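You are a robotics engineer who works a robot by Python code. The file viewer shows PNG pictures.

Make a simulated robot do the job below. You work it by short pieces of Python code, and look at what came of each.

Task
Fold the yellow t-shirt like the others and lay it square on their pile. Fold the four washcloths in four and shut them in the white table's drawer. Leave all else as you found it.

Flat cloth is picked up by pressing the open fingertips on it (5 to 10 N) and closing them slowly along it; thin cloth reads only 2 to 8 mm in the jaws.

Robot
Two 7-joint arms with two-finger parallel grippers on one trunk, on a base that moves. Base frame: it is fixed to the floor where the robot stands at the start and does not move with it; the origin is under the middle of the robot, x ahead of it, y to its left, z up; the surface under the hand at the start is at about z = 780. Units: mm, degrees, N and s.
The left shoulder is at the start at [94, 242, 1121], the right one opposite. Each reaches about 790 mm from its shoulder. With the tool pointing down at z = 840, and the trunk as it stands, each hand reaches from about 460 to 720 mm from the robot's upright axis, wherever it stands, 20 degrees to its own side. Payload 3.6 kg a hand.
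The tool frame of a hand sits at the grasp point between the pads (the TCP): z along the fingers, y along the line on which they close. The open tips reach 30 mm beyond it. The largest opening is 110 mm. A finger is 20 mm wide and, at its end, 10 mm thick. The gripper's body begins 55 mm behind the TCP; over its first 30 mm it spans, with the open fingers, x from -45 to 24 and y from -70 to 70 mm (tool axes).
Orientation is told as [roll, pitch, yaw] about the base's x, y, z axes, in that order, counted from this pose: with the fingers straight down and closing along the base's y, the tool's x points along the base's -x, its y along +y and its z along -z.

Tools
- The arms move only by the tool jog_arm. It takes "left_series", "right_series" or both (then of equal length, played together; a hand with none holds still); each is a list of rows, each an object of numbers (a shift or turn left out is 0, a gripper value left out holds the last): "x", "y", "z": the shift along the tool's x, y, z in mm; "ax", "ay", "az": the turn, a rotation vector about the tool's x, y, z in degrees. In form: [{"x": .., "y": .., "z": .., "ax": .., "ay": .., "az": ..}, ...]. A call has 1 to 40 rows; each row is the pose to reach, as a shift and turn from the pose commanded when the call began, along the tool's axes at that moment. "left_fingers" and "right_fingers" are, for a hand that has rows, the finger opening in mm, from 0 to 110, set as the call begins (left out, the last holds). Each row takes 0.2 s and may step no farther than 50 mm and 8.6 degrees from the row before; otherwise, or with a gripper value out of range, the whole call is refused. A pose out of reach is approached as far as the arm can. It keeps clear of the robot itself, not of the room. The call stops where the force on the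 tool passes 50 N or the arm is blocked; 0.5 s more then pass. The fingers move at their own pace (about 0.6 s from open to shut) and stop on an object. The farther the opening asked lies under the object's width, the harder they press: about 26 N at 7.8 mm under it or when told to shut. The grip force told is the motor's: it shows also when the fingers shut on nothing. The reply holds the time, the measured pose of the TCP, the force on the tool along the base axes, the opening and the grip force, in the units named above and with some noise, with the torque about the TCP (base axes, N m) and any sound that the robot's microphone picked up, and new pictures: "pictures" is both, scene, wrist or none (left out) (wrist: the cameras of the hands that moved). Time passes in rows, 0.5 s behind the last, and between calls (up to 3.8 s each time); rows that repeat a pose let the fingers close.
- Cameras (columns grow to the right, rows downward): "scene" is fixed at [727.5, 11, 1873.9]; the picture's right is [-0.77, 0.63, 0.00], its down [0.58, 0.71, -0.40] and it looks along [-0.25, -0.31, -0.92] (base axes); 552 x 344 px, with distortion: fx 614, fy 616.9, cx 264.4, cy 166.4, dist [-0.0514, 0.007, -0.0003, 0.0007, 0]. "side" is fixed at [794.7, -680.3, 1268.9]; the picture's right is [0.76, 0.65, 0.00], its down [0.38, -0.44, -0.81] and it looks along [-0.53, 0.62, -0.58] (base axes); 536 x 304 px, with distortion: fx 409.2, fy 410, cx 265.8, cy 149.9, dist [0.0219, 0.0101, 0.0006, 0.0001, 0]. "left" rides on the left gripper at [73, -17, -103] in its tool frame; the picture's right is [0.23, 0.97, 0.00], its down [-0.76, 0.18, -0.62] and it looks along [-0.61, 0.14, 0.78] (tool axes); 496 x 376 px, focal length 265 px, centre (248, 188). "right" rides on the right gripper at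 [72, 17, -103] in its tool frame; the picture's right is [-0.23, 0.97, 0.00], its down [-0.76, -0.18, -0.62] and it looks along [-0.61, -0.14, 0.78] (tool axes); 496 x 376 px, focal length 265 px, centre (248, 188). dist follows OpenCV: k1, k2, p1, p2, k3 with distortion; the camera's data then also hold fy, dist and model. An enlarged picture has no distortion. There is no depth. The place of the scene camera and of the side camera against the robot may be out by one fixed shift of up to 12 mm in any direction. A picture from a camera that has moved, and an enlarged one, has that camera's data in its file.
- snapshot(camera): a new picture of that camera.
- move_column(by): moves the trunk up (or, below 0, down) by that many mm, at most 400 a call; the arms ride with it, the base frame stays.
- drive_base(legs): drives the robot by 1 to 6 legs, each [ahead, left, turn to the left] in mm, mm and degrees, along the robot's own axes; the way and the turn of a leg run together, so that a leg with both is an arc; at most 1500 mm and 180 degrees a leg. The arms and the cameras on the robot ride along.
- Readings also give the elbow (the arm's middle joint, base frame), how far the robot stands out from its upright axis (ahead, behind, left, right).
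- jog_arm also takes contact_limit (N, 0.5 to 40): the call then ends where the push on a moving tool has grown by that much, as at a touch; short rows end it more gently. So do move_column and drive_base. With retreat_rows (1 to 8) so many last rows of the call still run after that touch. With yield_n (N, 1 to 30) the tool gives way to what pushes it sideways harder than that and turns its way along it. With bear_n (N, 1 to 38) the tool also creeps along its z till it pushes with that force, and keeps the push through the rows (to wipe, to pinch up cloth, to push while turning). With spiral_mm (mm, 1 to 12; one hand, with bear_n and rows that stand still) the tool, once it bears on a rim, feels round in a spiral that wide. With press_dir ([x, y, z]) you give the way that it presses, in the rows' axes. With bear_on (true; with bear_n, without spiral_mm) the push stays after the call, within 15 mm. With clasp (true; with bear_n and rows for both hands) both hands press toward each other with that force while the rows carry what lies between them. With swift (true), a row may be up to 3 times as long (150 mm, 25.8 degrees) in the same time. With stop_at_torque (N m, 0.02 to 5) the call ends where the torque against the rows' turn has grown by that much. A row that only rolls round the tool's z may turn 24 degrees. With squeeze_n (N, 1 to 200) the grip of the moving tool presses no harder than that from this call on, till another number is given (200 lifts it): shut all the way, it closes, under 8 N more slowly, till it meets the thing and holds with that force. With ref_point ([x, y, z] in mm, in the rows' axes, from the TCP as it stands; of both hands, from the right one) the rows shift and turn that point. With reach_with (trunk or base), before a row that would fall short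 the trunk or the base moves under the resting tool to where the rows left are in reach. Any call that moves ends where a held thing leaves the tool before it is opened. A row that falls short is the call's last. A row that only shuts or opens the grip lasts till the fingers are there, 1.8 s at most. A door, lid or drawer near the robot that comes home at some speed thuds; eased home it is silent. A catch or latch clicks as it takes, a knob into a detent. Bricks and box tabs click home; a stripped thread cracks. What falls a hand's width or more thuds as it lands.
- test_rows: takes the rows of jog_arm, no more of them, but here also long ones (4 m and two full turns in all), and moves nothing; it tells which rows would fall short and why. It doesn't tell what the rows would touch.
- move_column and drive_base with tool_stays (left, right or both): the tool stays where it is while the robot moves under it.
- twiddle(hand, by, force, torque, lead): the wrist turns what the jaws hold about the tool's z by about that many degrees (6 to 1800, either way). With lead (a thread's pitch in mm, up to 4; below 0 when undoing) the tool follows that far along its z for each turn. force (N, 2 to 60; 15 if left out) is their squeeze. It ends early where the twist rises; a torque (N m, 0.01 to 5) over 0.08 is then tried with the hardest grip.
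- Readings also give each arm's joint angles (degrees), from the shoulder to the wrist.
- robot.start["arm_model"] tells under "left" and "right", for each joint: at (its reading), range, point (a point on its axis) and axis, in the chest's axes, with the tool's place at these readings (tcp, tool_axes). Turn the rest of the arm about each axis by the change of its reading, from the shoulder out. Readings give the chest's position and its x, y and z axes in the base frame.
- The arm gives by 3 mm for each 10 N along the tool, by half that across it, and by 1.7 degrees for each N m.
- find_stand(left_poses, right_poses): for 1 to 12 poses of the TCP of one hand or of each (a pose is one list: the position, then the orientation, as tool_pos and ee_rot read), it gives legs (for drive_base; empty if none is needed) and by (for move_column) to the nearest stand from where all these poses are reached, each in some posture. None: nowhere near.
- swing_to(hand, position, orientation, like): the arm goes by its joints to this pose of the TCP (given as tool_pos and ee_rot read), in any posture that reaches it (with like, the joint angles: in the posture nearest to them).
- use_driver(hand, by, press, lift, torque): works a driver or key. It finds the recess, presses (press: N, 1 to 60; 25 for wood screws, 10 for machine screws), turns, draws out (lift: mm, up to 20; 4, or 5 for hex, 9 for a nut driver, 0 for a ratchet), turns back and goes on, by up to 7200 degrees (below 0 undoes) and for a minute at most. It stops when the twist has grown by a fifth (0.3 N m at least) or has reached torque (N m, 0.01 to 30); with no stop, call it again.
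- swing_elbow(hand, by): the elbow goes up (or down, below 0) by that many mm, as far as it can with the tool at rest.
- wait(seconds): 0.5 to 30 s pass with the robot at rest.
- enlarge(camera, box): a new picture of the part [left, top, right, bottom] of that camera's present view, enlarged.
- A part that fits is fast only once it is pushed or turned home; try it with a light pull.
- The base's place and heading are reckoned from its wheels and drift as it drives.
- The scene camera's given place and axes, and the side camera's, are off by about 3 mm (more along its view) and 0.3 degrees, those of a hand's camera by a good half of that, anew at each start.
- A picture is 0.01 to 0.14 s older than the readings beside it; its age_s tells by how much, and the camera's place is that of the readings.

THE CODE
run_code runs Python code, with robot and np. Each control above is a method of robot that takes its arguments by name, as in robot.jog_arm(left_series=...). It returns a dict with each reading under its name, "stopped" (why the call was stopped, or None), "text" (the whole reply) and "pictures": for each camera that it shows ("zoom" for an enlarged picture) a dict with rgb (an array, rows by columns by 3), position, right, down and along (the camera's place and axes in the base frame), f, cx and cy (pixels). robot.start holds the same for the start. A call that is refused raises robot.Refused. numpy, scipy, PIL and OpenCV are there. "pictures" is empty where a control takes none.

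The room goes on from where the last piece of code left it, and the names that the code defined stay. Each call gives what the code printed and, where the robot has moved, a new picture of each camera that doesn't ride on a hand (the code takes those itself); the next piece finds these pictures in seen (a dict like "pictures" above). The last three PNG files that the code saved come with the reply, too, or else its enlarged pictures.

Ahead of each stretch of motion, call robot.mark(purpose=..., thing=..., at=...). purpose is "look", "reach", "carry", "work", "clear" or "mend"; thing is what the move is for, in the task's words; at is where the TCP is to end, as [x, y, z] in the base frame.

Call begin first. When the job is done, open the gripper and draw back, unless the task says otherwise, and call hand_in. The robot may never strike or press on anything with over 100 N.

Request:
begin()

```text
The code runs in /workdir/runs/start0.
time: 0.0
left_tool_pos: [407.5, -42.3, 979.8]
left_ee_rot: [0.2, 0.3, 0.0]
left_contact_force: [0.0, 0.0, 0.0]
left_ft_torque: [0.0, 0.0, 0.0]
left_gripper_width: 110.2
left_finger_force: 0.0
left_joint angles: [125.8, 4.3, -104.9, 101.2, -93.8, 87.9, -115.2]
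left_elbow: [384.0, 237.0, 1240.9]
right_tool_pos: [303.6, -368.6, 953.8]
right_ee_rot: [-0.1, 0.0, -0.3]
right_contact_force: [0.0, 0.0, 0.0]
right_ft_torque: [0.0, 0.0, 0.0]
right_gripper_width: 110.2
right_finger_force: 0.0
right_joint angles: [22.4, 122.7, -21.1, 143.4, -95.2, 70.2, -158.7]
right_elbow: [92.9, -510.1, 1284.0]
trunk travel left (down, up): [-238.0, 525.0]
robot x, y, heading: [1.1, -0.5, 0.1]
stands out: [470.0, 270.0, 300.0, 590.0]
chest position: [75.3, -0.1, 1125.2]
chest axes: [[0.978, 0.0, -0.2086], [0.0, 1.0, 0.0002], [0.2086, -0.0002, 0.978]]
at 0 s; pictures: scene, side
```

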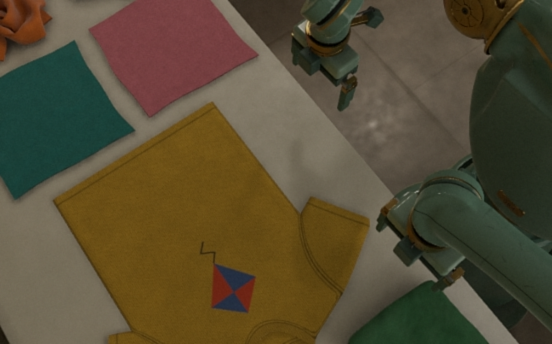

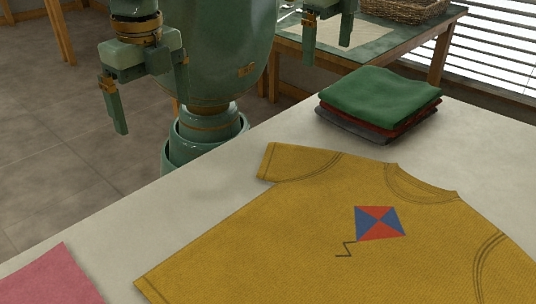

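```python
from PIL import Image
import cv2, json
print(robot.start.keys())
print(robot.start['text'])
print(robot.start['arm_model'])
P={}
for c in ['scene','side','left','right']:
    r=robot.snapshot(camera=c)
    p=r['pictures'][c]; P[c]=p
    print(c,{k:v for k,v in p.items() if k!='rgb'})
def save(p,name,s=2):
    im=p['rgb'] if isinstance(p,dict) else p
    Image.fromarray(cv2.resize(im,None,fx=s,fy=s,interpolation=cv2.INTER_CUBIC)).save(name)
save(P['left'],'l.png');save(P['right'],'r.png');save(P['scene'],'s.png')
```

```text
dict_keys(['stopped', 'text', 'time', 'left_tool_pos', 'left_ee_rot', 'left_contact_force', 'left_ft_torque', 'left_gripper_width', 'left_finger_force', 'left_joint angles', 'left_elbow', 'right_tool_pos', 'right_ee_rot', 'right_contact_force', 'right_ft_torque', 'right_gripper_width', 'right_finger_force', 'right_joint angles', 'right_elbow', 'trunk travel left (down, up)', 'robot x, y, heading', 'stands out', 'chest position', 'chest axes', 'pictures', 'arm_model'])
time: 0.0
left_tool_pos: [407.5, -42.3, 979.8]
left_ee_rot: [0.2, 0.3, 0.0]
left_contact_force: [0.0, 0.0, 0.0]
left_ft_torque: [0.0, 0.0, 0.0]
left_gripper_width: 110.2
left_finger_force: 0.0
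left_joint angles: [125.8, 4.3, -104.9, 101.2, -93.8, 87.9, -115.2]
left_elbow: [384.0, 237.0, 1240.9]
right_tool_pos: [303.6, -368.6, 953.8]
right_ee_rot: [-0.1, 0.0, -0.3]
right_contact_force: [0.0, 0.0, 0.0]
right_ft_torque: [0.0, 0.0, 0.0]
right_gripper_width: 110.2
right_finger_force: 0.0
right_joint angles: [22.4, 122.7, -21.1, 143.4, -95.2, 70.2, -158.7]
right_elbow: [92.9, -510.1, 1284.0]
trunk travel left (down, up): [-238.0, 525.0]
robot x, y, heading: [1.1, -0.5, 0.1]
stands out: [470.0, 270.0, 300.0, 590.0]
chest position: [75.3, -0.1, 1125.2]
chest axes: [[0.978, 0.0, -0.2086], [0.0, 1.0, 0.0002], [0.2086, -0.0002, 0.978]]
{'left': {'at': [125.79, 4.27, -104.93, 101.23, -93.82, 87.91, -115.18], 'range': [[-66.0, 170.0], [-23.0, 147.0], [-147.0, 147.0], [2.0, 144.0], [-164.0, 164.0], [-164.0, 164.0], [-172.0, 172.0]], 'point': [[19.4, 173.9, 0.1], [19.4, 241.9, 0.1], [95.1, 248.9, 54.7], [277.8, 237.1, 177.3], [306.5, 145.3, 167.5], [315.9, -42.6, 113.3], [327.1, -42.4, 59.4]], 'axis': [[0.0, -1.0, 0.0002], [-0.5852, 0.0002, 0.8109], [-0.8087, -0.0746, -0.5835], [0.5498, 0.2568, -0.7948], [-0.0477, 0.9597, 0.2771], [0.6649, 0.3663, 0.6509], [-0.2041, -0.0036, 0.9789]], 'slides': [False, False, False, False, False, False, False], 'tcp': [354.6, -41.9, -72.7], 'tool_axes': [[-0.9789, 0.0003, -0.2041], [-0.0004, 1.0, 0.0036], [0.2041, 0.0036, -0.9789]]}, 'right': {'at': [22.36, 122.75, -21.15, 143.39, -95.21, 70.16, -158.67], 'range': [[-66.0, 170.0], [-23.0, 147.0], [-147.0, 147.0], [2.0, 144.0], [-164.0, 164.0], [-164.0, 164.0], [-172.0, 172.0]], 'point': [[19.4, -173.5, 0.2], [19.4, -241.5, 0.2], [0.1, -320.2, 47.1], [-16.4, -509.6, 158.5], [71.9, -477.3, 136.1], [218.5, -367.9, 66.1], [230.0, -368.0, 12.3]], 'axis': [[0.0, -1.0, 0.0002], [-0.9246, 0.0, -0.3809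], [-0.2061, -0.8409, 0.5003], [0.0348, 0.5047, 0.8626], [0.7486, 0.5586, -0.3571], [-0.1992, 0.8073, -0.5555], [0.2091, -0.0018, -0.9779]], 'slides': [False, False, False, False, False, False, False], 'tcp': [258.2, -368.2, -119.7], 'tool_axes': [[-0.9779, 0.0049, -0.2091], [0.0051, 1.0, -0.0007], [0.2091, -0.0018, -0.9779]]}}
scene {'position': array([ 727.5,   11. , 1873.9]), 'right': array([-0.7739,  0.6333,  0.    ]), 'down': array([ 0.5815,  0.7107, -0.396 ]), 'along': array([-0.2508, -0.3065, -0.9182]), 'f': 614.0, 'cx': 264.4, 'cy': 166.4, 'fy': 616.9, 'dist': array([-0.0514,  0.007 , -0.0003,  0.0007,  0.    ]), 'model': 'radial', 'age_s': 0.066}
side {'position': array([ 794.7, -680.3, 1268.9]), 'right': array([0.7602, 0.6497, 0.    ]), 'down': array([ 0.3798, -0.4443, -0.8114]), 'along': array([-0.5272,  0.6168, -0.5845]), 'f': 409.2, 'cx': 265.8, 'cy': 149.9, 'fy': 410.0, 'dist': array([0.0219, 0.0101, 0.0006, 0.0001, 0.    ]), 'model': 'radial', 'age_s': 0.097}
left {'position': array([ 335.9,  -58.6, 1082.1]), 'right': array([-0.2263,  0.974 ,  0.0044]), 'down': array([0.7643, 0.1747, 0.6206]), 'along': array([ 0.6038,  0.1439, -0.7841]), 'f': 265.0, 'cx': 248.0, 'cy': 188.0, 'age_s': 0.035}
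right {'position': array([ 231. , -351.1, 1057.3]), 'right': array([ 0.2327,  0.9725, -0.0017]), 'down': array([ 0.7601, -0.1807,  0.6242]), 'along': array([ 0.6068, -0.1466, -0.7812]), 'f': 265.0, 'cx': 248.0, 'cy': 188.0, 'age_s': 0.038}
at 0 s; pictures: l.png, r.png, s.png
```

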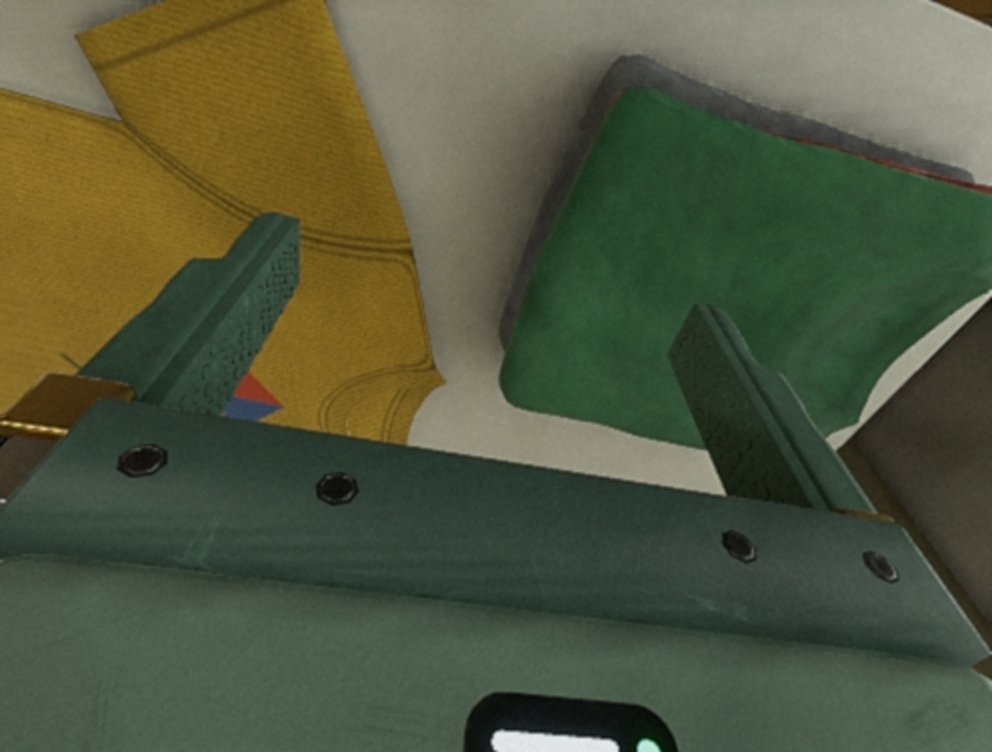

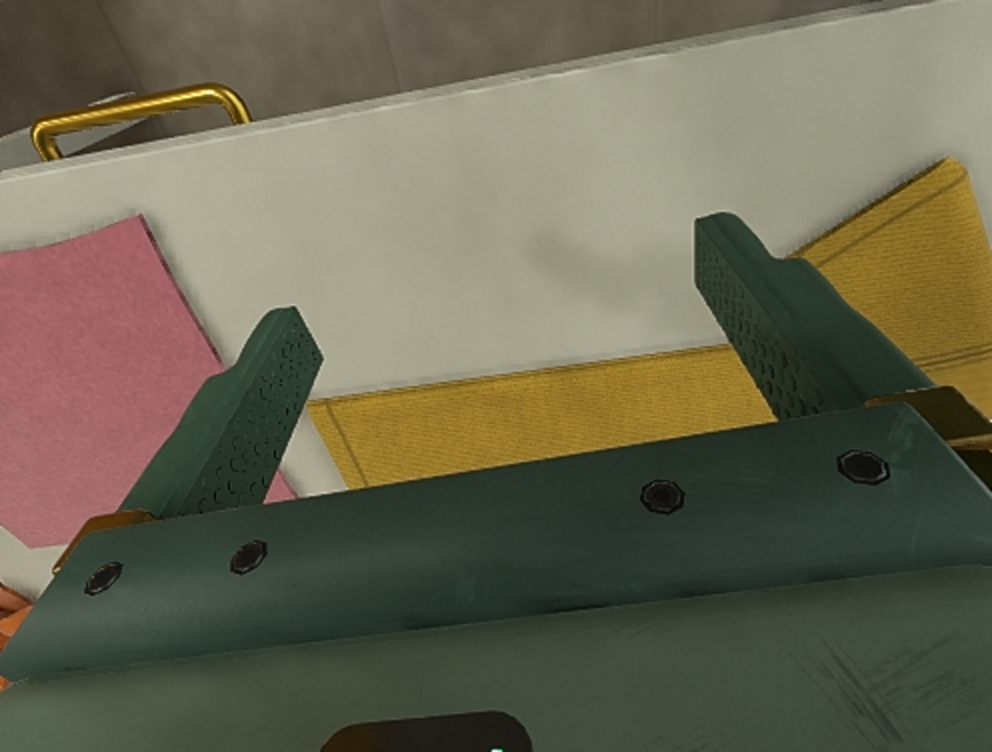

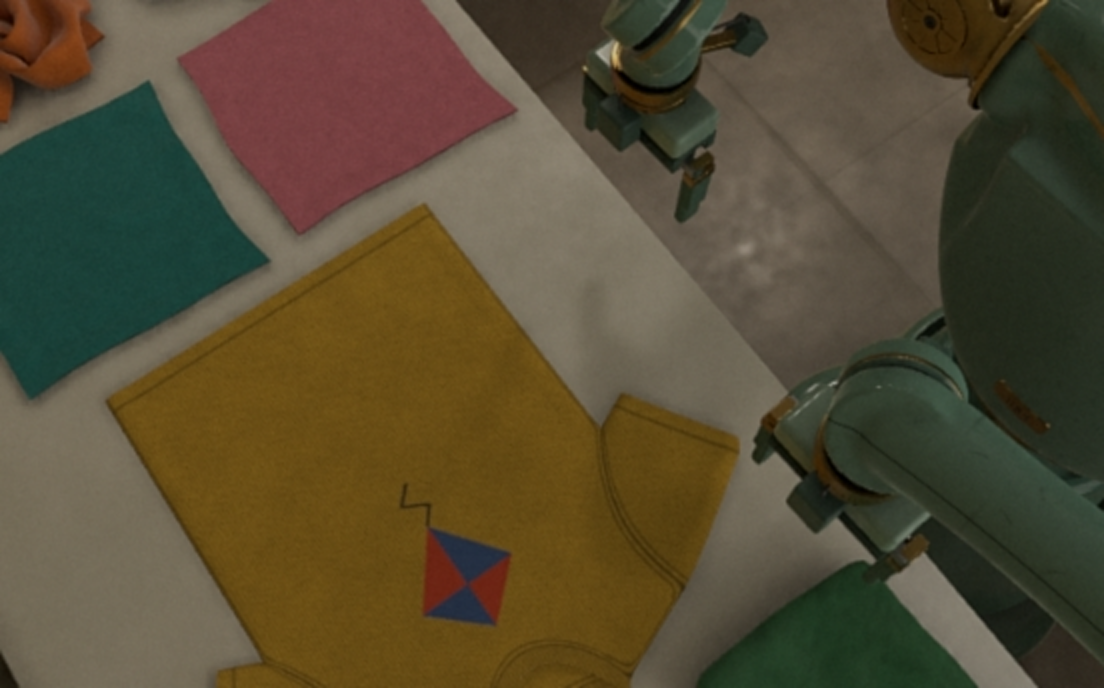

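```python
def proj(p,X):
    X=np.asarray(X,float); d=X-p['position']
    x=d@p['right'];y=d@p['down'];z=d@p['along']
    x=x/z;y=y/z
    if 'dist' in p and p['dist'] is not None:
        k1,k2,p1,p2,k3=p['dist']; r2=x*x+y*y
        f=1+k1*r2+k2*r2**2+k3*r2**3
        x,y=x*f+2*p1*x*y+p2*(r2+2*x*x), y*f+p1*(r2+2*y*y)+2*p2*x*y
    u=p['f']*x+p['cx'];v=p.get('fy',p['f'])*y+p['cy']
    u=np.where(z>0,u,-1e4)
    return np.stack([u,v],-1)
def ray(p,u,v):
    x=(u-p['cx'])/p['f'];y=(v-p['cy'])/p.get('fy',p['f'])
    if 'dist' in p and p['dist'] is not None:
        x,y=cv2.undistortPoints(np.array([[[x,y]]],float),np.eye(3),np.array(p['dist']))[0,0]
    d=x*p['right']+y*p['down']+p['along']
    return d/np.linalg.norm(d)
def unp(p,u,v,z=780):
    d=ray(p,u,v); return p['position']+d*(z-p['position'][2])/d[2]
def tri(obs):
    A=np.zeros((3,3));b=np.zeros(3)
    for p,u,v in obs:
        d=ray(p,u,v);M=np.eye(3)-np.outer(d,d);A+=M;b+=M@p['position']
    X=np.linalg.solve(A,b)
    return X,[np.linalg.norm(np.cross(X-p['position'],ray(p,u,v))) for p,u,v in obs]
def top(p,xr=(250,1150),yr=(-1100,400),z=780,s=1.0,grid=100,gain=1.0,name=None,pts=None):
    # up = +x, left = +y
    H=int((xr[1]-xr[0])*s);W=int((yr[1]-yr[0])*s)
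    xs=xr[1]-(np.arange(H)+.5)/s; ys=yr[1]-(np.arange(W)+.5)/s
    X=np.stack(np.broadcast_arrays(xs[:,None],ys[None,:],z+0.),-1)
    uv=proj(p,X).astype(np.float32)
    im=cv2.remap(p['rgb'],uv[...,0]-.5,uv[...,1]-.5,cv2.INTER_CUBIC)
    im=np.clip(im.astype(float)*gain,0,255).astype(np.uint8)
    if grid:
        ov=im.copy()
        for x in range(int(np.ceil(xr[0]/grid))*grid,xr[1],grid):
            r=int((xr[1]-x)*s);cv2.line(ov,(0,r),(W,r),(255,255,255),1)
        for y in range(int(np.ceil(yr[0]/grid))*grid,yr[1],grid):
            c=int((yr[1]-y)*s);cv2.line(ov,(c,0),(c,H),(255,255,255),1)
        im=cv2.addWeighted(ov,.3,im,.7,0)
        for x in range(int(np.ceil(xr[0]/grid))*grid,xr[1],grid):
            cv2.putText(im,str(x),(2,int((xr[1]-x)*s)-2),0,.4,(0,255,255),1)
        for y in range(int(np.ceil(yr[0]/grid))*grid,yr[1],grid):
            cv2.putText(im,str(y),(int((yr[1]-y)*s)+2,12),0,.4,(0,255,255),1)
    if pts is not None:
        for q in pts: cv2.circle(im,(int((yr[1]-q[1])*s),int((xr[1]-q[0])*s)),3,(255,0,255),-1)
    if name: Image.fromarray(im).save(name)
    return im
top(P['scene'],xr=(200,1100),yr=(-1000,300),gain=1.5,name='a.png')
top(P['side'],xr=(200,1100),yr=(-1000,300),name='b.png')
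save(P['side'],'c.png',2.5)
```

```text
at 0 s; pictures: a.png, b.png, c.png
```

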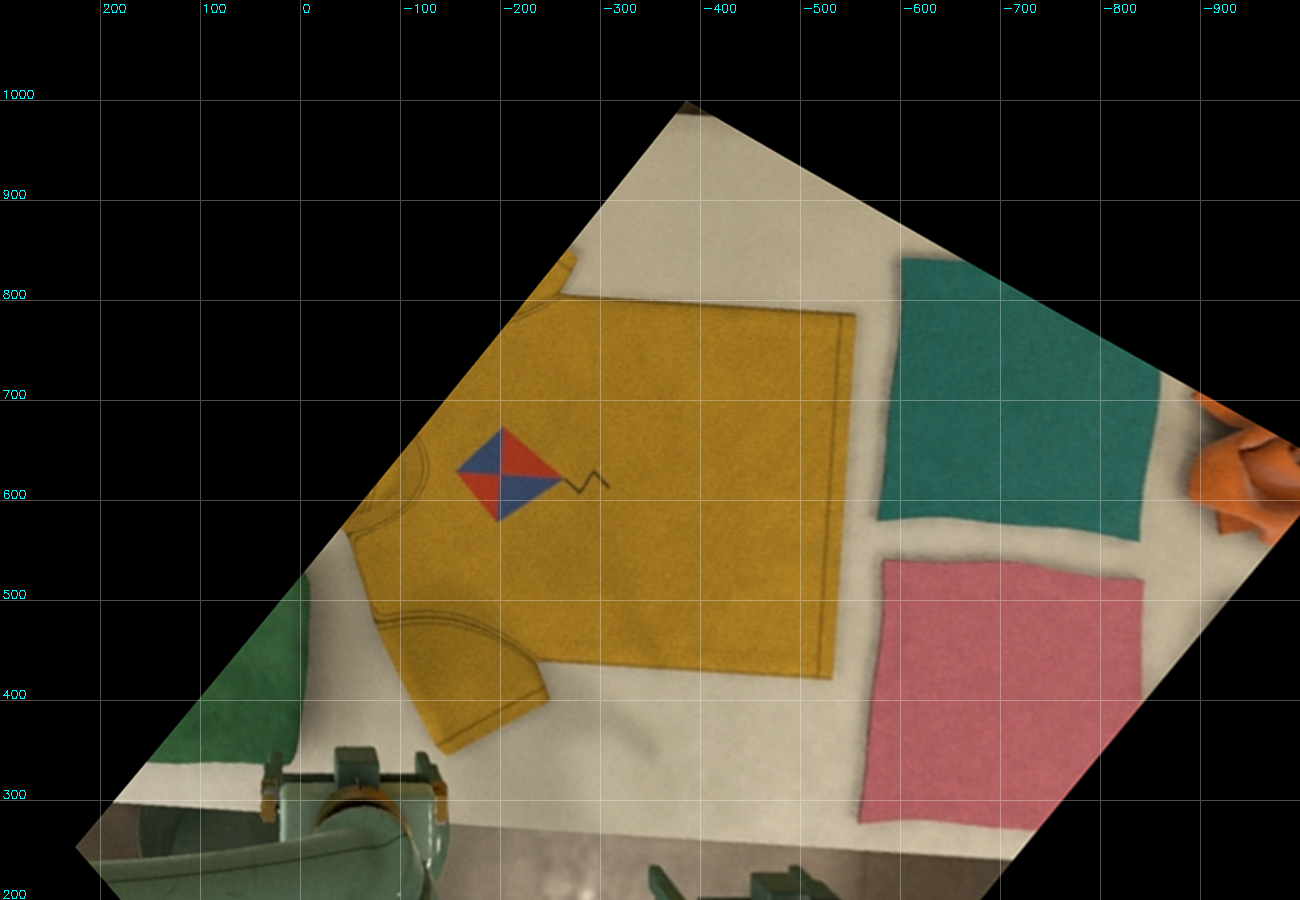

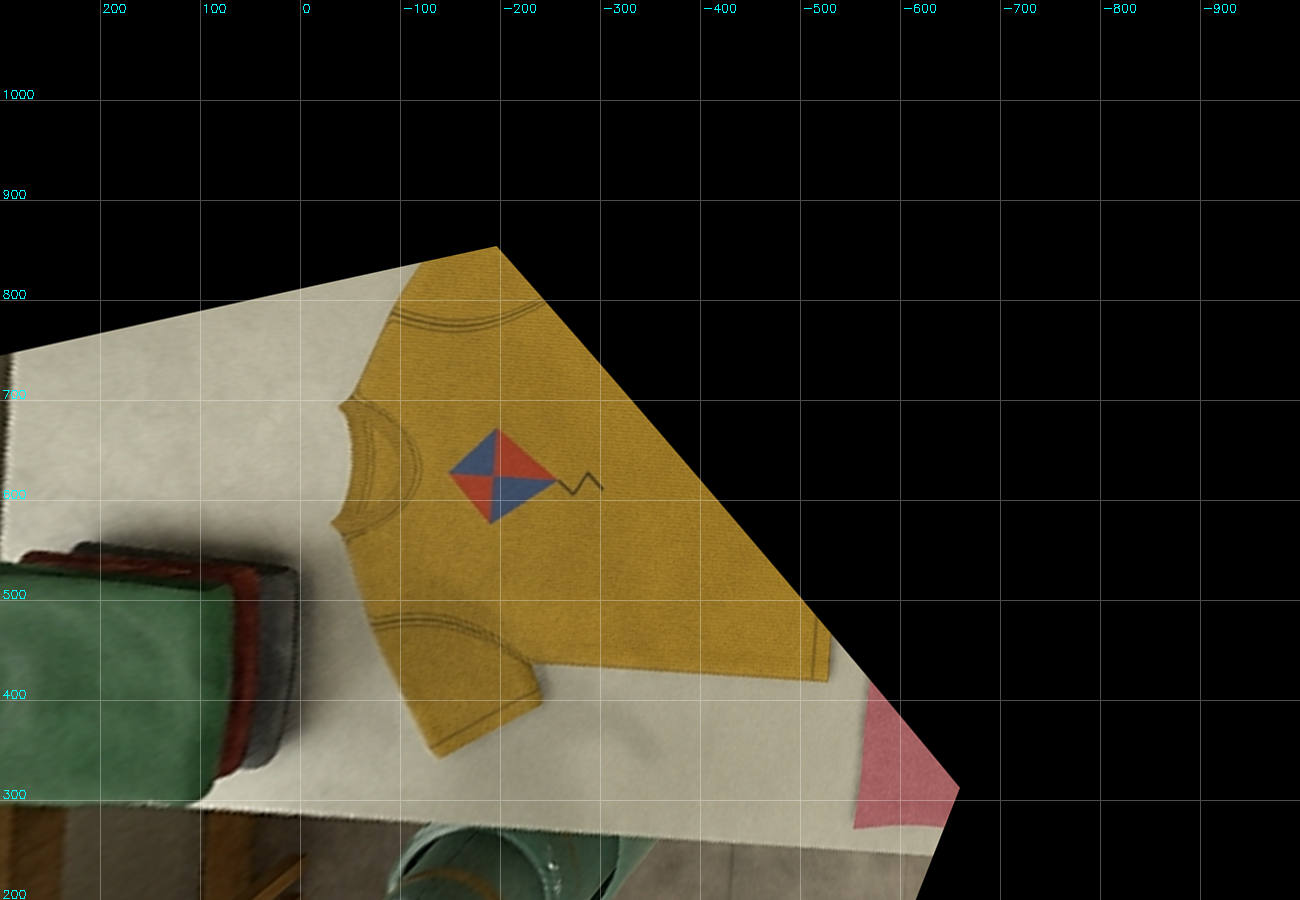

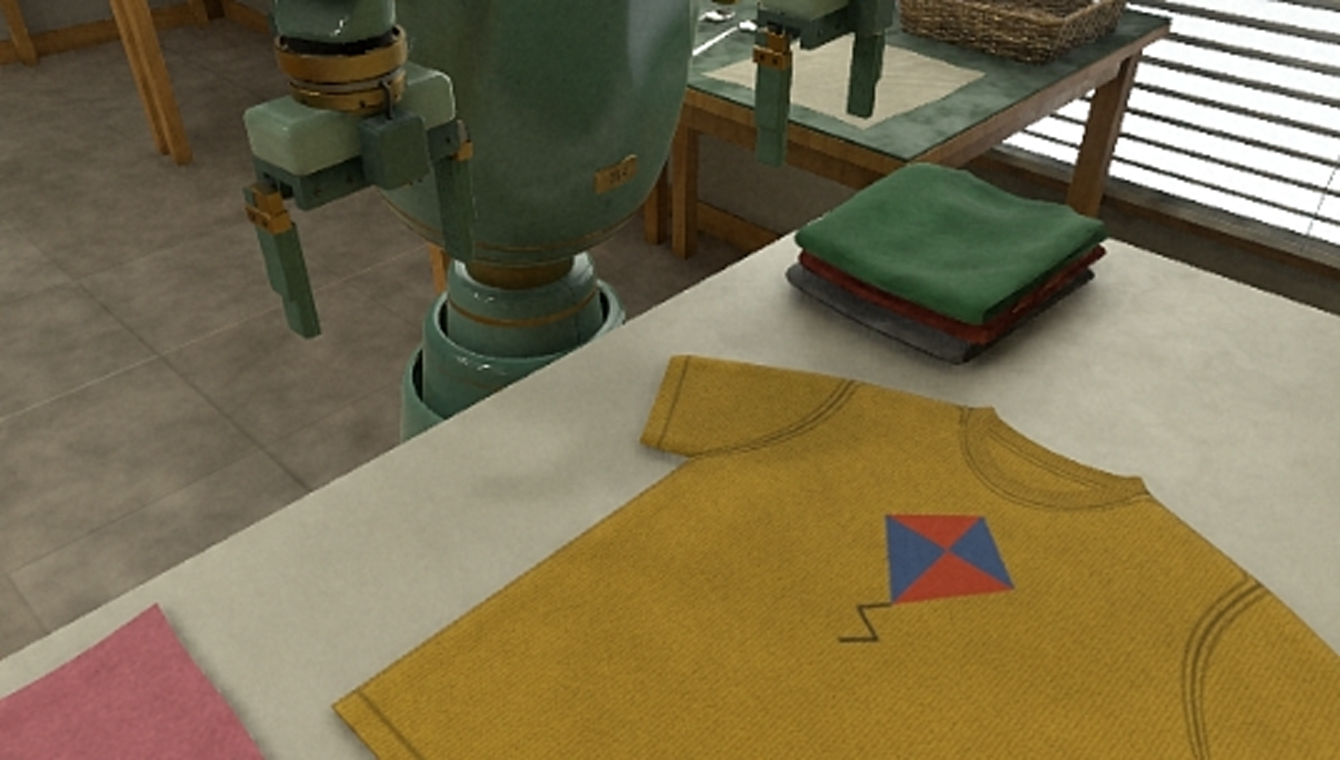

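```python
z1=robot.enlarge(camera='side',box=[305,55,455,155])['pictures']['zoom']
print(z1['rgb'].shape)
Image.fromarray(np.clip(z1['rgb']*1.5,0,255).astype(np.uint8)).save('a.png')
z2=robot.enlarge(camera='left',box=[230,10,496,240])['pictures']['zoom']
Image.fromarray(np.clip(z2['rgb']*1.6,0,255).astype(np.uint8)).save('b.png')
z3=robot.enlarge(camera='scene',box=[0,0,140,90])['pictures']['zoom']
Image.fromarray(np.clip(z3['rgb']*1.6,0,255).astype(np.uint8)).save('c.png')
```

```text
(306, 536, 3)
at 0 s; pictures: a.png, b.png, c.png
```

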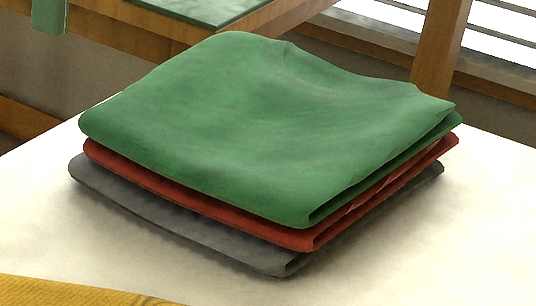

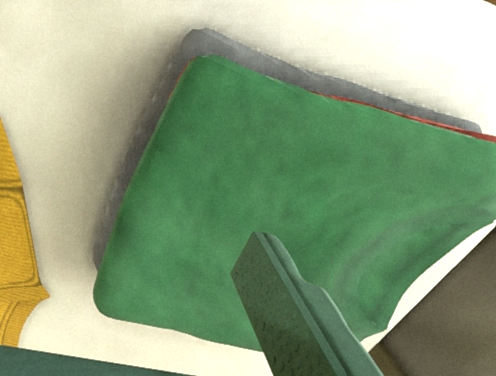

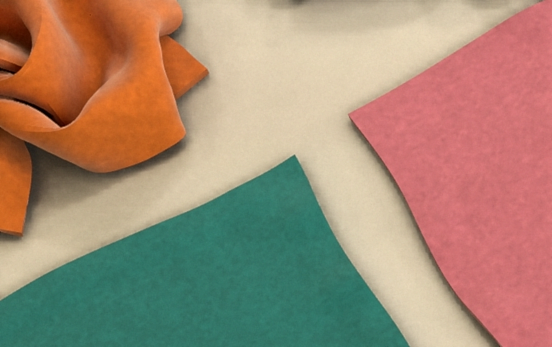

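```python
def zoom(cam,box,name,gain=1.0,s=2,gamma=1.0):
    z=robot.enlarge(camera=cam,box=box)['pictures']['zoom']
    im=np.clip(255*(z['rgb']/255.*gain)**gamma,0,255).astype(np.uint8)
    save(im,name,s); return z
z=zoom('side',[360,60,450,125],'a.png',1.8)
z=zoom('left',[370,90,496,230],'b.png',2.2)
z=zoom('right',[0,20,150,130],'c.png',1.2)
```

```text
at 0 s; pictures: a.png, b.png, c.png
```

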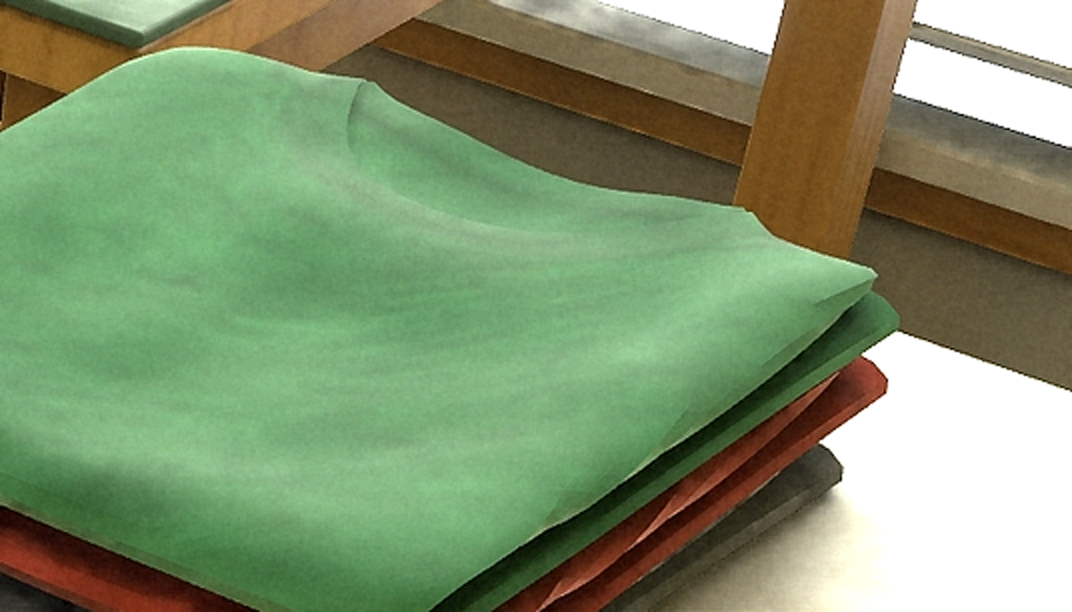

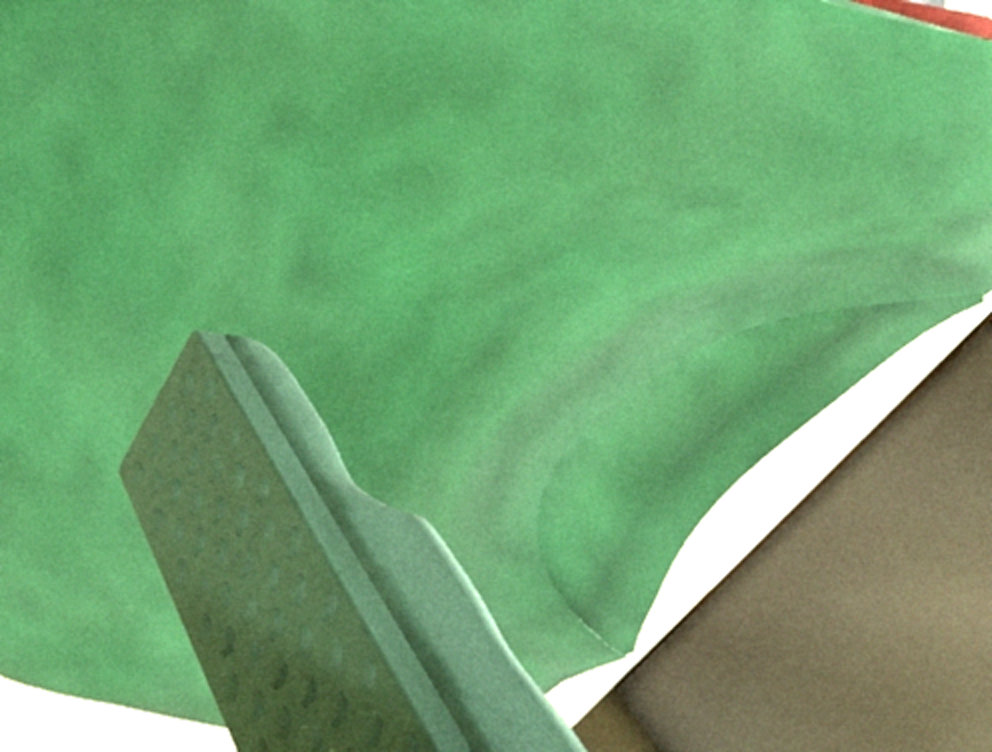

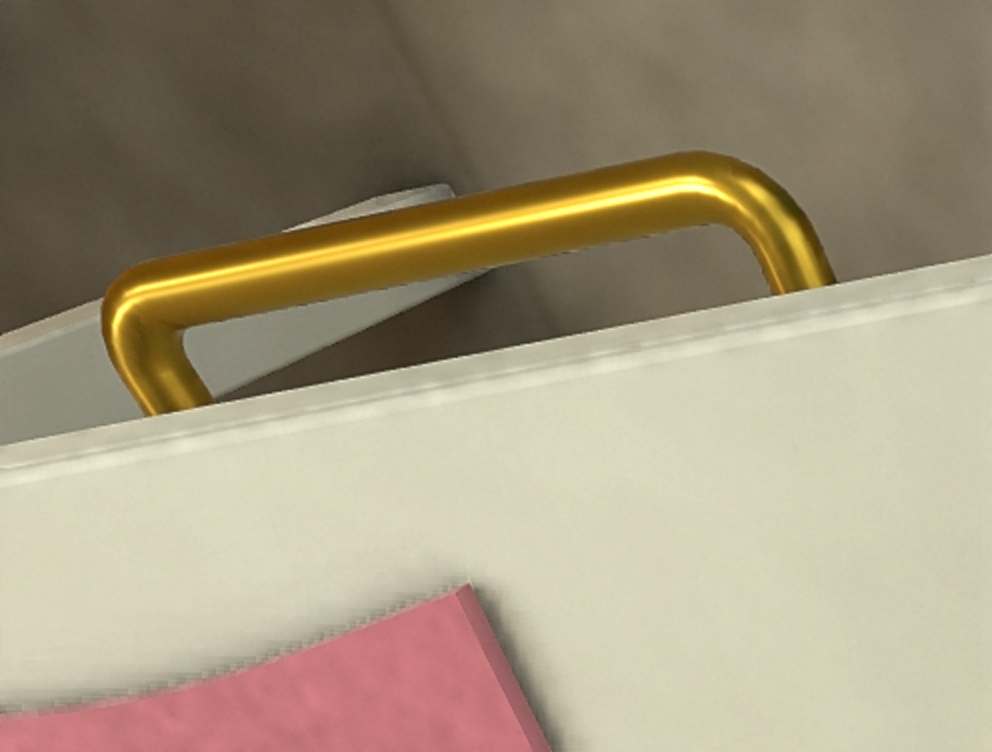

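```python
from scipy.spatial.transform import Rotation as Rot, Slerp
R0=np.diag([-1.,1,-1])
def RM(rpy): return Rot.from_euler('xyz',rpy,degrees=True).as_matrix()@R0
def RPY(R): return Rot.from_matrix(R@R0.T).as_euler('xyz',degrees=True)
S=dict(robot.start)
def cur(h): return np.array(S[h+'_tool_pos'],float),RM(S[h+'_ee_rot'])
def row(p0,R0_,p,R):
    d=R0_.T@(np.asarray(p,float)-p0); w=Rot.from_matrix(R0_.T@R).as_rotvec(degrees=True)
    return dict(x=float(d[0]),y=float(d[1]),z=float(d[2]),ax=float(w[0]),ay=float(w[1]),az=float(w[2]))
def T(h,poses):
    p0,r0=cur(h)
    return robot.test_rows(**{h+'_series':[row(p0,r0,p[:3],RM(p[3:])) for p in poses]})
r=T('left',[[530,150,810,0,0,-90]]);print(r)
r=T('right',[[530,-250,810,0,0,90]]);print(r['text'])
r=T('right',[[800,-250,810,0,0,90]]);print(r['text'])
r=T('right',[[350,-250,810,0,0,90]]);print(r['text'])
print(robot.find_stand(left_poses=[[533,-80,810,0,0,-90],[740,-80,820,0,0,-90],[533,-80,1200,0,0,-90]],right_poses=[[505,-520,810,0,0,90],[720,-520,820,0,0,90],[505,-520,1200,0,0,90]]))
```

```text
{'stopped': None, 'text': 'left hand would fall short: row 1 (row 1: joint 7 at its end (1 is at the shoulder); short by 125.0 mm and 40.0 degrees; another posture of the arm reaches the last pose; with reach_with the robot looks for a place from which the rows are in reach)', 'left hand would fall short': 'row 1 (row 1: joint 7 at its end (1 is at the shoulder); short by 125.0 mm and 40.0 degrees; another posture of the arm reaches the last pose; with reach_with the robot looks for a place from which the rows are in reach)', 'pictures': {}}
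right hand would fall short: row 1 (row 1: joint 2, 7 at its end (1 is at the shoulder); short by 186.0 mm and 58.0 degrees; another posture of the arm reaches the last pose; with reach_with the robot looks for a place from which the rows are in reach)
right hand would fall short: row 1 (row 1: joint 7 at its end (1 is at the shoulder); short by 417.0 mm and 71.0 degrees; no clear posture reaches the last pose from here; it does with the base 100.0 mm ahead and 0.0 to the left and the trunk moved by -150.0; with reach_with the robot looks for a place from which the rows are in reach)
right hand would fall short: row 1 (row 1: joint 2, 7 at its end (1 is at the shoulder); short by 34.0 mm and 16.0 degrees; another posture of the arm reaches the last pose; with reach_with the robot looks for a place from which the rows are in reach)
{'stopped': None, 'text': 'legs: [[150.0, -225.0, 0.0]]\nby: 0.0', 'legs': [[150.0, -225.0, 0.0]], 'by': 0.0, 'pictures': {}}
at 0 s; pictures: scene, side
```

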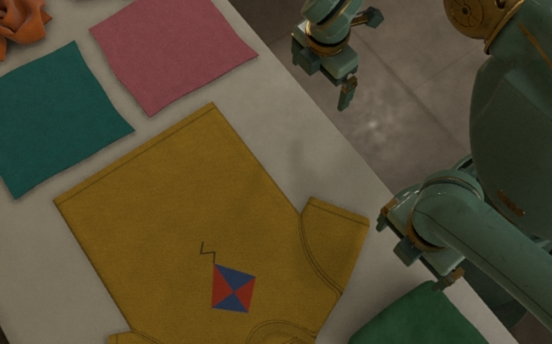

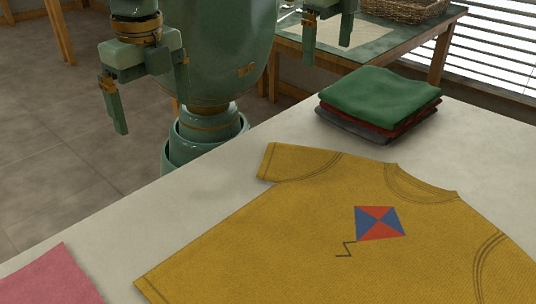

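```python
AM=robot.start['arm_model']
def rod(a,t):
    a=np.asarray(a,float);a=a/np.linalg.norm(a);K=np.array([[0,-a[2],a[1]],[a[2],0,-a[0]],[-a[1],a[0],0]])
    return np.eye(3)+np.sin(t)*K+(1-np.cos(t))*K@K
def chest(s=None):
    s=s or S
    return np.array(s['chest position'],float),np.array(s['chest axes'],float).T
def fk(h,q,ch=None):
    m=AM[h];cp,cR=ch or chest()
    R=cR.copy();t=cp.copy();pts=[];axs=[]
    for i in range(7):
        a=np.array(m['axis'][i]);p=np.array(m['point'][i])
        pts.append(R@p+t);axs.append(R@a)
        Ri=rod(a,np.radians(q[i]-m['at'][i]))
        t=t+R@(p-Ri@p);R=R@Ri
    return R@np.array(m['tcp'])+t,R@np.array(m['tool_axes']).T,np.array(pts),np.array(axs)
for h in ['left','right']:
    p,R,pts,axs=fk(h,S[h+'_joint angles']);print(p,RPY(R));print(pts.round())
    p,R,pts,axs=fk(h,[0]*7,(np.zeros(3),np.eye(3)));print('zero',p.round(),R.round(2));print(pts.round(),axs.round(2))
def ik(h,p,R,q0,ch=None,it=60,margin=3):
    q=np.array(q0,float);rg=np.array(AM[h]['range'])
    for k in range(it):
        pp,RR,pts,axs=fk(h,q,ch)
        e=np.r_[p-pp,200*Rot.from_matrix(R@RR.T).as_rotvec()]
        if np.linalg.norm(e)<.5:break
        J=np.vstack([np.cross(axs,pp-pts).T,200*axs.T])
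        W=np.ones(7)
        for _ in range(3):
            Jw=J*W
            dq=W*(Jw.T@np.linalg.solve(Jw@Jw.T+400*np.eye(6),e))
            bad=((q<=rg[:,0]+margin)&(dq<0))|((q>=rg[:,1]-margin)&(dq>0))
            if not bad.any():break
            W[bad]=0
        dq=np.degrees(dq);dq*=min(1,15/max(1e-6,abs(dq).max()))
        q=np.clip(q+dq,rg[:,0]+margin,rg[:,1]-margin)
    return q,np.linalg.norm(e)
for h,y,yaw in [('left',220,90),('right',-220,-90)]:
    for x in [350,400,500,600,650,700,750]:
        print(h,x,T(h,[[x,y,900,0,0,yaw],[x,y,810,0,0,yaw]])['text'][:230])
```

```text
[407.15382489 -42.06388254 980.44143076] [0.15931683 0.25860942 0.00295242]
[[  94.  174. 1121.]
 [  94.  242. 1121.]
 [ 180.  249. 1159.]
 [ 384.  237. 1241.]
 [ 410.  145. 1225.]
 [ 408.  -43. 1170.]
 [ 408.  -42. 1115.]]
zero [  20.  242. -790.] [[-1.  0.  0.]
 [-0.  1. -0.]
 [-0. -0. -1.]]
[[  19.  174.    0.]
 [  19.  242.    0.]
 [  19.  242.  -94.]
 [  49.  242. -312.]
 [  20.  242. -404.]
 [  20.  242. -600.]
 [  20.  242. -655.]] [[ 0.   -1.    0.  ]
 [ 1.    0.    0.  ]
 [-0.    0.    1.  ]
 [-0.   -1.    0.  ]
 [-0.    0.    1.  ]
 [-0.   -0.87  0.5 ]
 [-0.    0.    1.  ]]
[ 302.9926159  -367.99376955  954.38682642] [-0.04949971 -0.06831923 -0.23143485]
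[[  94. -174. 1121.]
 [  94. -242. 1121.]
 [  85. -320. 1171.]
 [  92. -510. 1283.]
 [ 174. -477. 1243.]
 [ 303. -368. 1144.]
 [ 303. -368. 1089.]]
zero [  20. -242. -790.] [[-1. -0.  0.]
 [-0.  1. -0.]
 [-0.  0. -1.]]
[[  19. -174.    0.]
 [  19. -241.    0.]
 [  19. -242.  -93.]
 [  49. -242. -312.]
 [  20. -242. -404.]
 [  20. -242. -600.]
 [  20. -242. -655.]] [[ 0.   -1.    0.  ]
 [-1.    0.   -0.  ]
 [ 0.   -0.   -1.  ]
 [-0.   -1.    0.  ]
 [ 0.   -0.   -1.  ]
 [ 0.   -0.87 -0.5 ]
 [ 0.   -0.   -1.  ]]
left 350 every row is in reach
left 400 every row is in reach
left 500 every row is in reach
left 600 every row is in reach
left 650 every row is in reach
left 700 left hand would fall short: row 1, 2 (row 1: the arm is stretched; short by 5.0 mm and 1.0 degrees; the last pose is in reach with the trunk moved by -150.0 mm; with reach_with the robot looks for a place from which the rows are i
left 750 left hand would fall short: row 1, 2 (row 1: the arm is stretched; short by 71.0 mm and 14.0 degrees; the last pose is in reach with the trunk moved by -150.0 mm; with reach_with the robot looks for a place from which the rows are
right 350 right hand would fall short: row 1 (row 1: joint 4 at its end (1 is at the shoulder); short by 140.0 mm and 76.0 degrees; another posture of the arm reaches the last pose; with reach_with the robot looks for a place from which the
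right 400 every row is in reach
right 500 every row is in reach
right 600 every row is in reach
right 650 every row is in reach
right 700 right hand would fall short: row 1, 2 (row 1: the arm is stretched; short by 3.0 mm and 1.0 degrees; the last pose is in reach with the trunk moved by -150.0 mm; with reach_with the robot looks for a place from which the rows are 
right 750 right hand would fall short: row 1, 2 (row 1: the arm is stretched; short by 55.0 mm and 10.0 degrees; the last pose is in reach with the trunk moved by -150.0 mm; with reach_with the robot looks for a place from which the rows ar
at 0 s; pictures: scene, side
```

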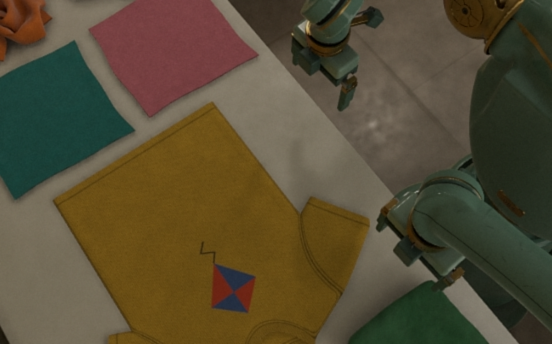

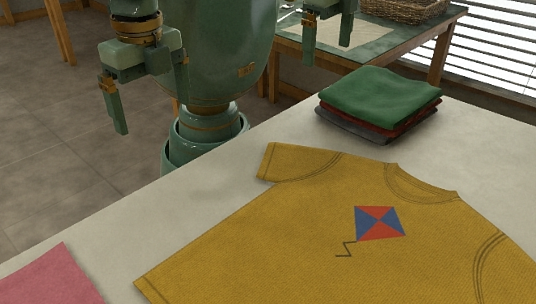

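```python
def draw(p,polys,name,s=2,gain=1.0,col=(255,0,255)):
    im=cv2.resize(np.clip(p['rgb']*gain,0,255).astype(np.uint8),None,fx=s,fy=s,interpolation=cv2.INTER_CUBIC)
    for P_ in polys:
        uv=proj(p,np.array(P_,float))*s
        if len(uv)==1: cv2.circle(im,tuple(int(a) for a in uv[0]),3,col,-1)
        else: cv2.polylines(im,[uv.round().astype(np.int32)],False,col,1,cv2.LINE_AA)
    Image.fromarray(im).save(name)
th=np.linspace(0,2*np.pi,60)
polys=[[[r*np.cos(t),r*np.sin(t),z] for t in th] for r,z in [(100,500),(100,600),(100,700)]]
polys+=[[[x,0,z] for z in [800,900,1000,1100]] for x in [100,150,200]]
draw(P['side'],polys,'a.png',2.5,1.3)
# pile corners
sd=P['side'];lf=P['left'];sc=P['scene']
print('green near -y corner',tri([(sd,797/2.5,237/2.5),(lf,628/2,92/2),(sc,862/2,564/2)]))
print('green far -y corner',tri([(sd,975/2.5,315/2.5),(lf,505/2,395/2)]))
print('grey near -y',tri([(sd,787/2.5,272/2.5),(lf,622/2,57/2)]))
print('kite',tri([(sd,946/2.5,552/2.5),(sc,467/2,584/2)]))
print('sleeve tip',tri([(sd,641/2.5,438/2.5),(sc,622/2,394/2),(lf,78/2,36/2)]))
print('hem',tri([(sd,333/2.5,706/2.5),(sc,426/2,204/2),(P['right'],305/2,402/2)]))
print('collar',tri([(sd,992/2.5,408/2.5),(lf,444/2,381/2)]))
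print('green collar far',tri([(sd,360+745/1072*90,60+208/612*65),(lf,370+632/992*126,90+653/752*140)]))
top(P['left'],xr=(250,700),yr=(-150,350),z=845,s=2,grid=50,gain=1.4,name='b.png')
top(P['side'],xr=(250,700),yr=(-150,350),z=845,s=2,grid=50,gain=1.4,name='c.png');
```

```text
green near -y corner (array([362.71390145,   7.55383169, 839.91467537]), [np.float64(1.7148171959594747), np.float64(4.035448073932013), np.float64(4.07590716850216)])
green far -y corner (array([537.99592407,  -4.91181762, 836.66412783]), [np.float64(0.0299227519090059), np.float64(0.029922751908958933)])
grey near -y (array([356.39820824,   5.58122877, 802.93356354]), [np.float64(1.5831978656255974), np.float64(1.5831978656254138)])
kite (array([ 625.77864658, -199.94321728,  784.62714816]), [np.float64(0.2801068950252672), np.float64(0.2801068950251634)])
sleeve tip (array([ 404.30594811, -244.9528282 ,  789.54003572]), [np.float64(3.5004274803301003), np.float64(2.320929098842753), np.float64(5.675825882774265)])
hem (array([ 425.71590425, -528.06733281,  791.65027659]), [np.float64(2.884440658156677), np.float64(4.414968670586692), np.float64(3.120950107374468)])
collar (array([578.59271088, -39.02298903, 784.61597868]), [np.float64(0.7581708829455885), np.float64(0.7581708829457466)])
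green collar far (array([502.49046309, 243.1751532 , 831.83713127]), [np.float64(6.40903173606546), np.float64(6.409031736065561)])
at 0 s; pictures: a.png, b.png, c.png
```

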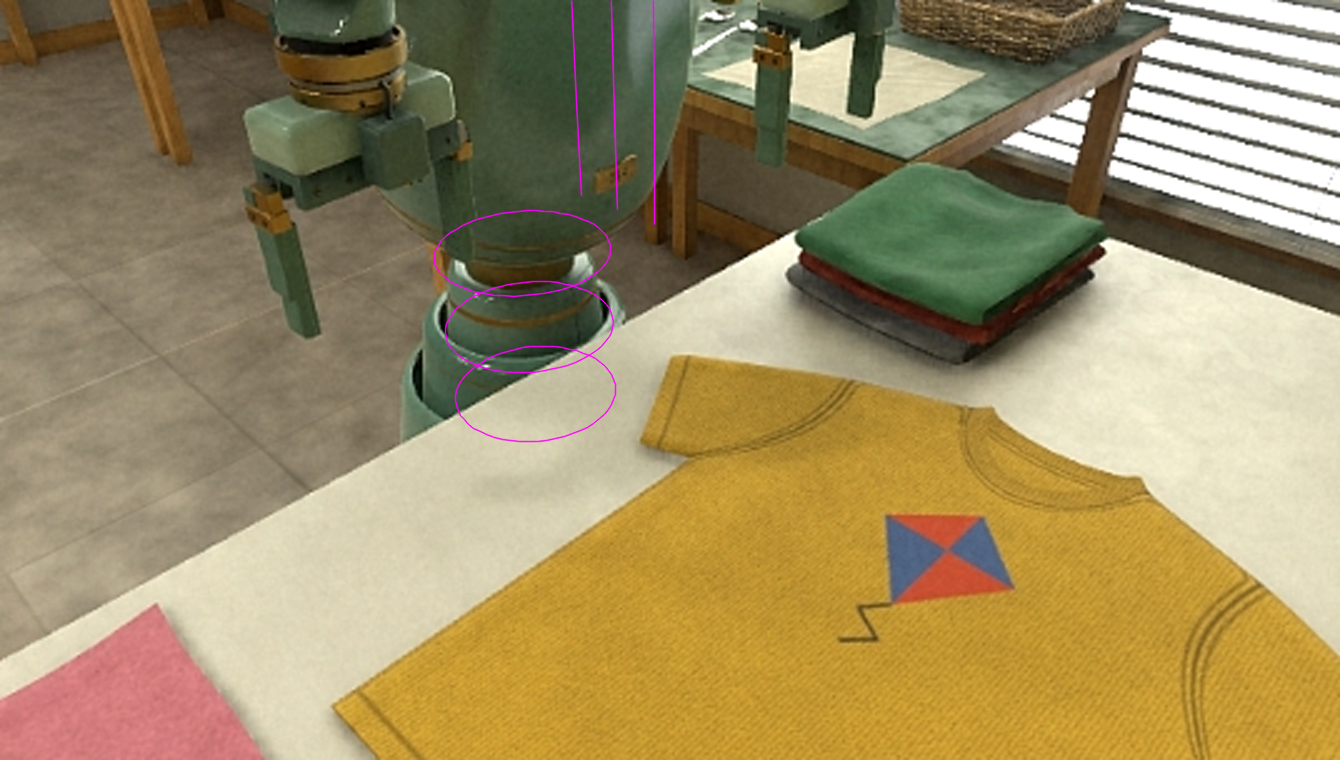

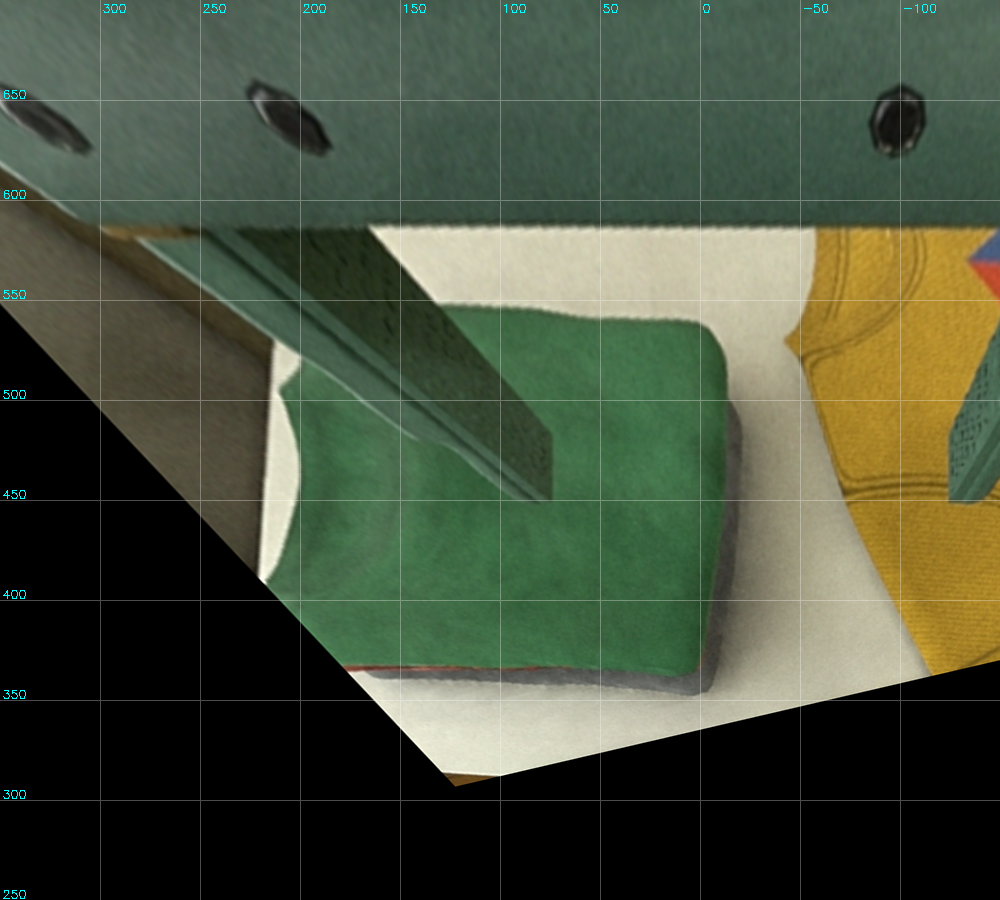

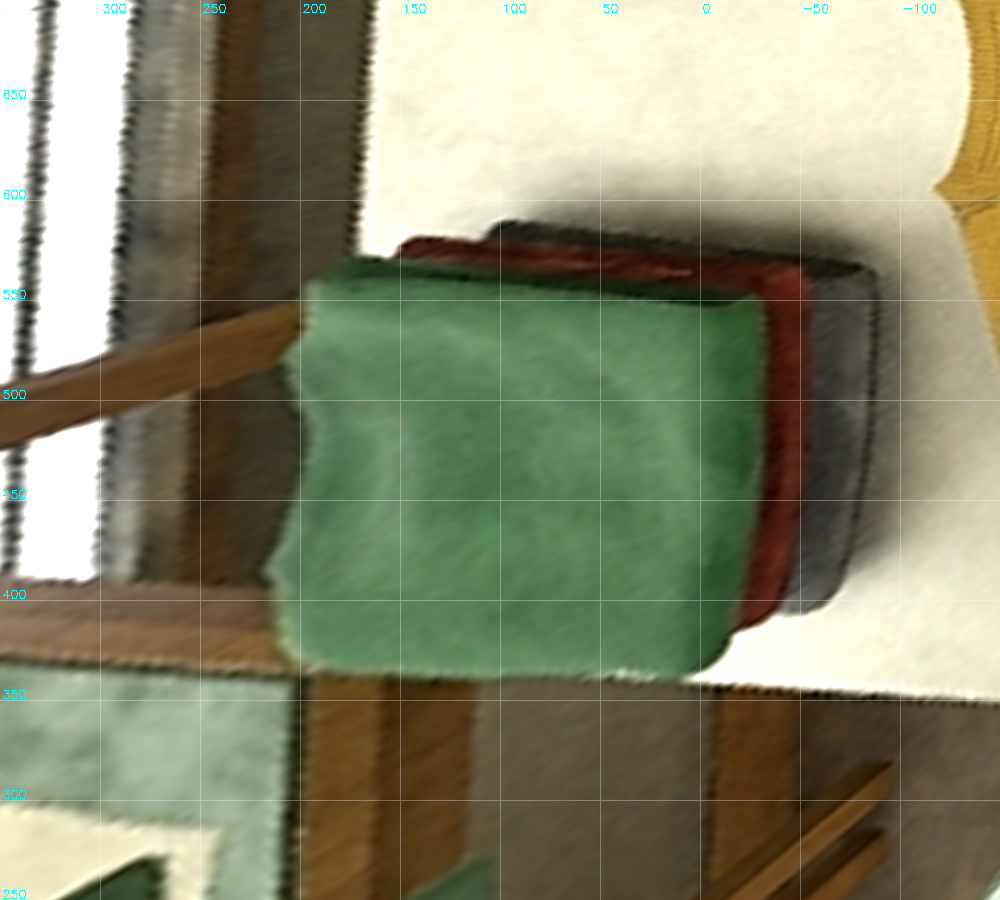

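```python
z=zoom('side',[375,150,475,215],'a.png',1.3)
z=zoom('side',[245,130,345,195],'b.png',1.3)
z=zoom('right',[130,160,230,250],'c.png',1.3)
```

```text
at 0 s; pictures: a.png, b.png, c.png
```

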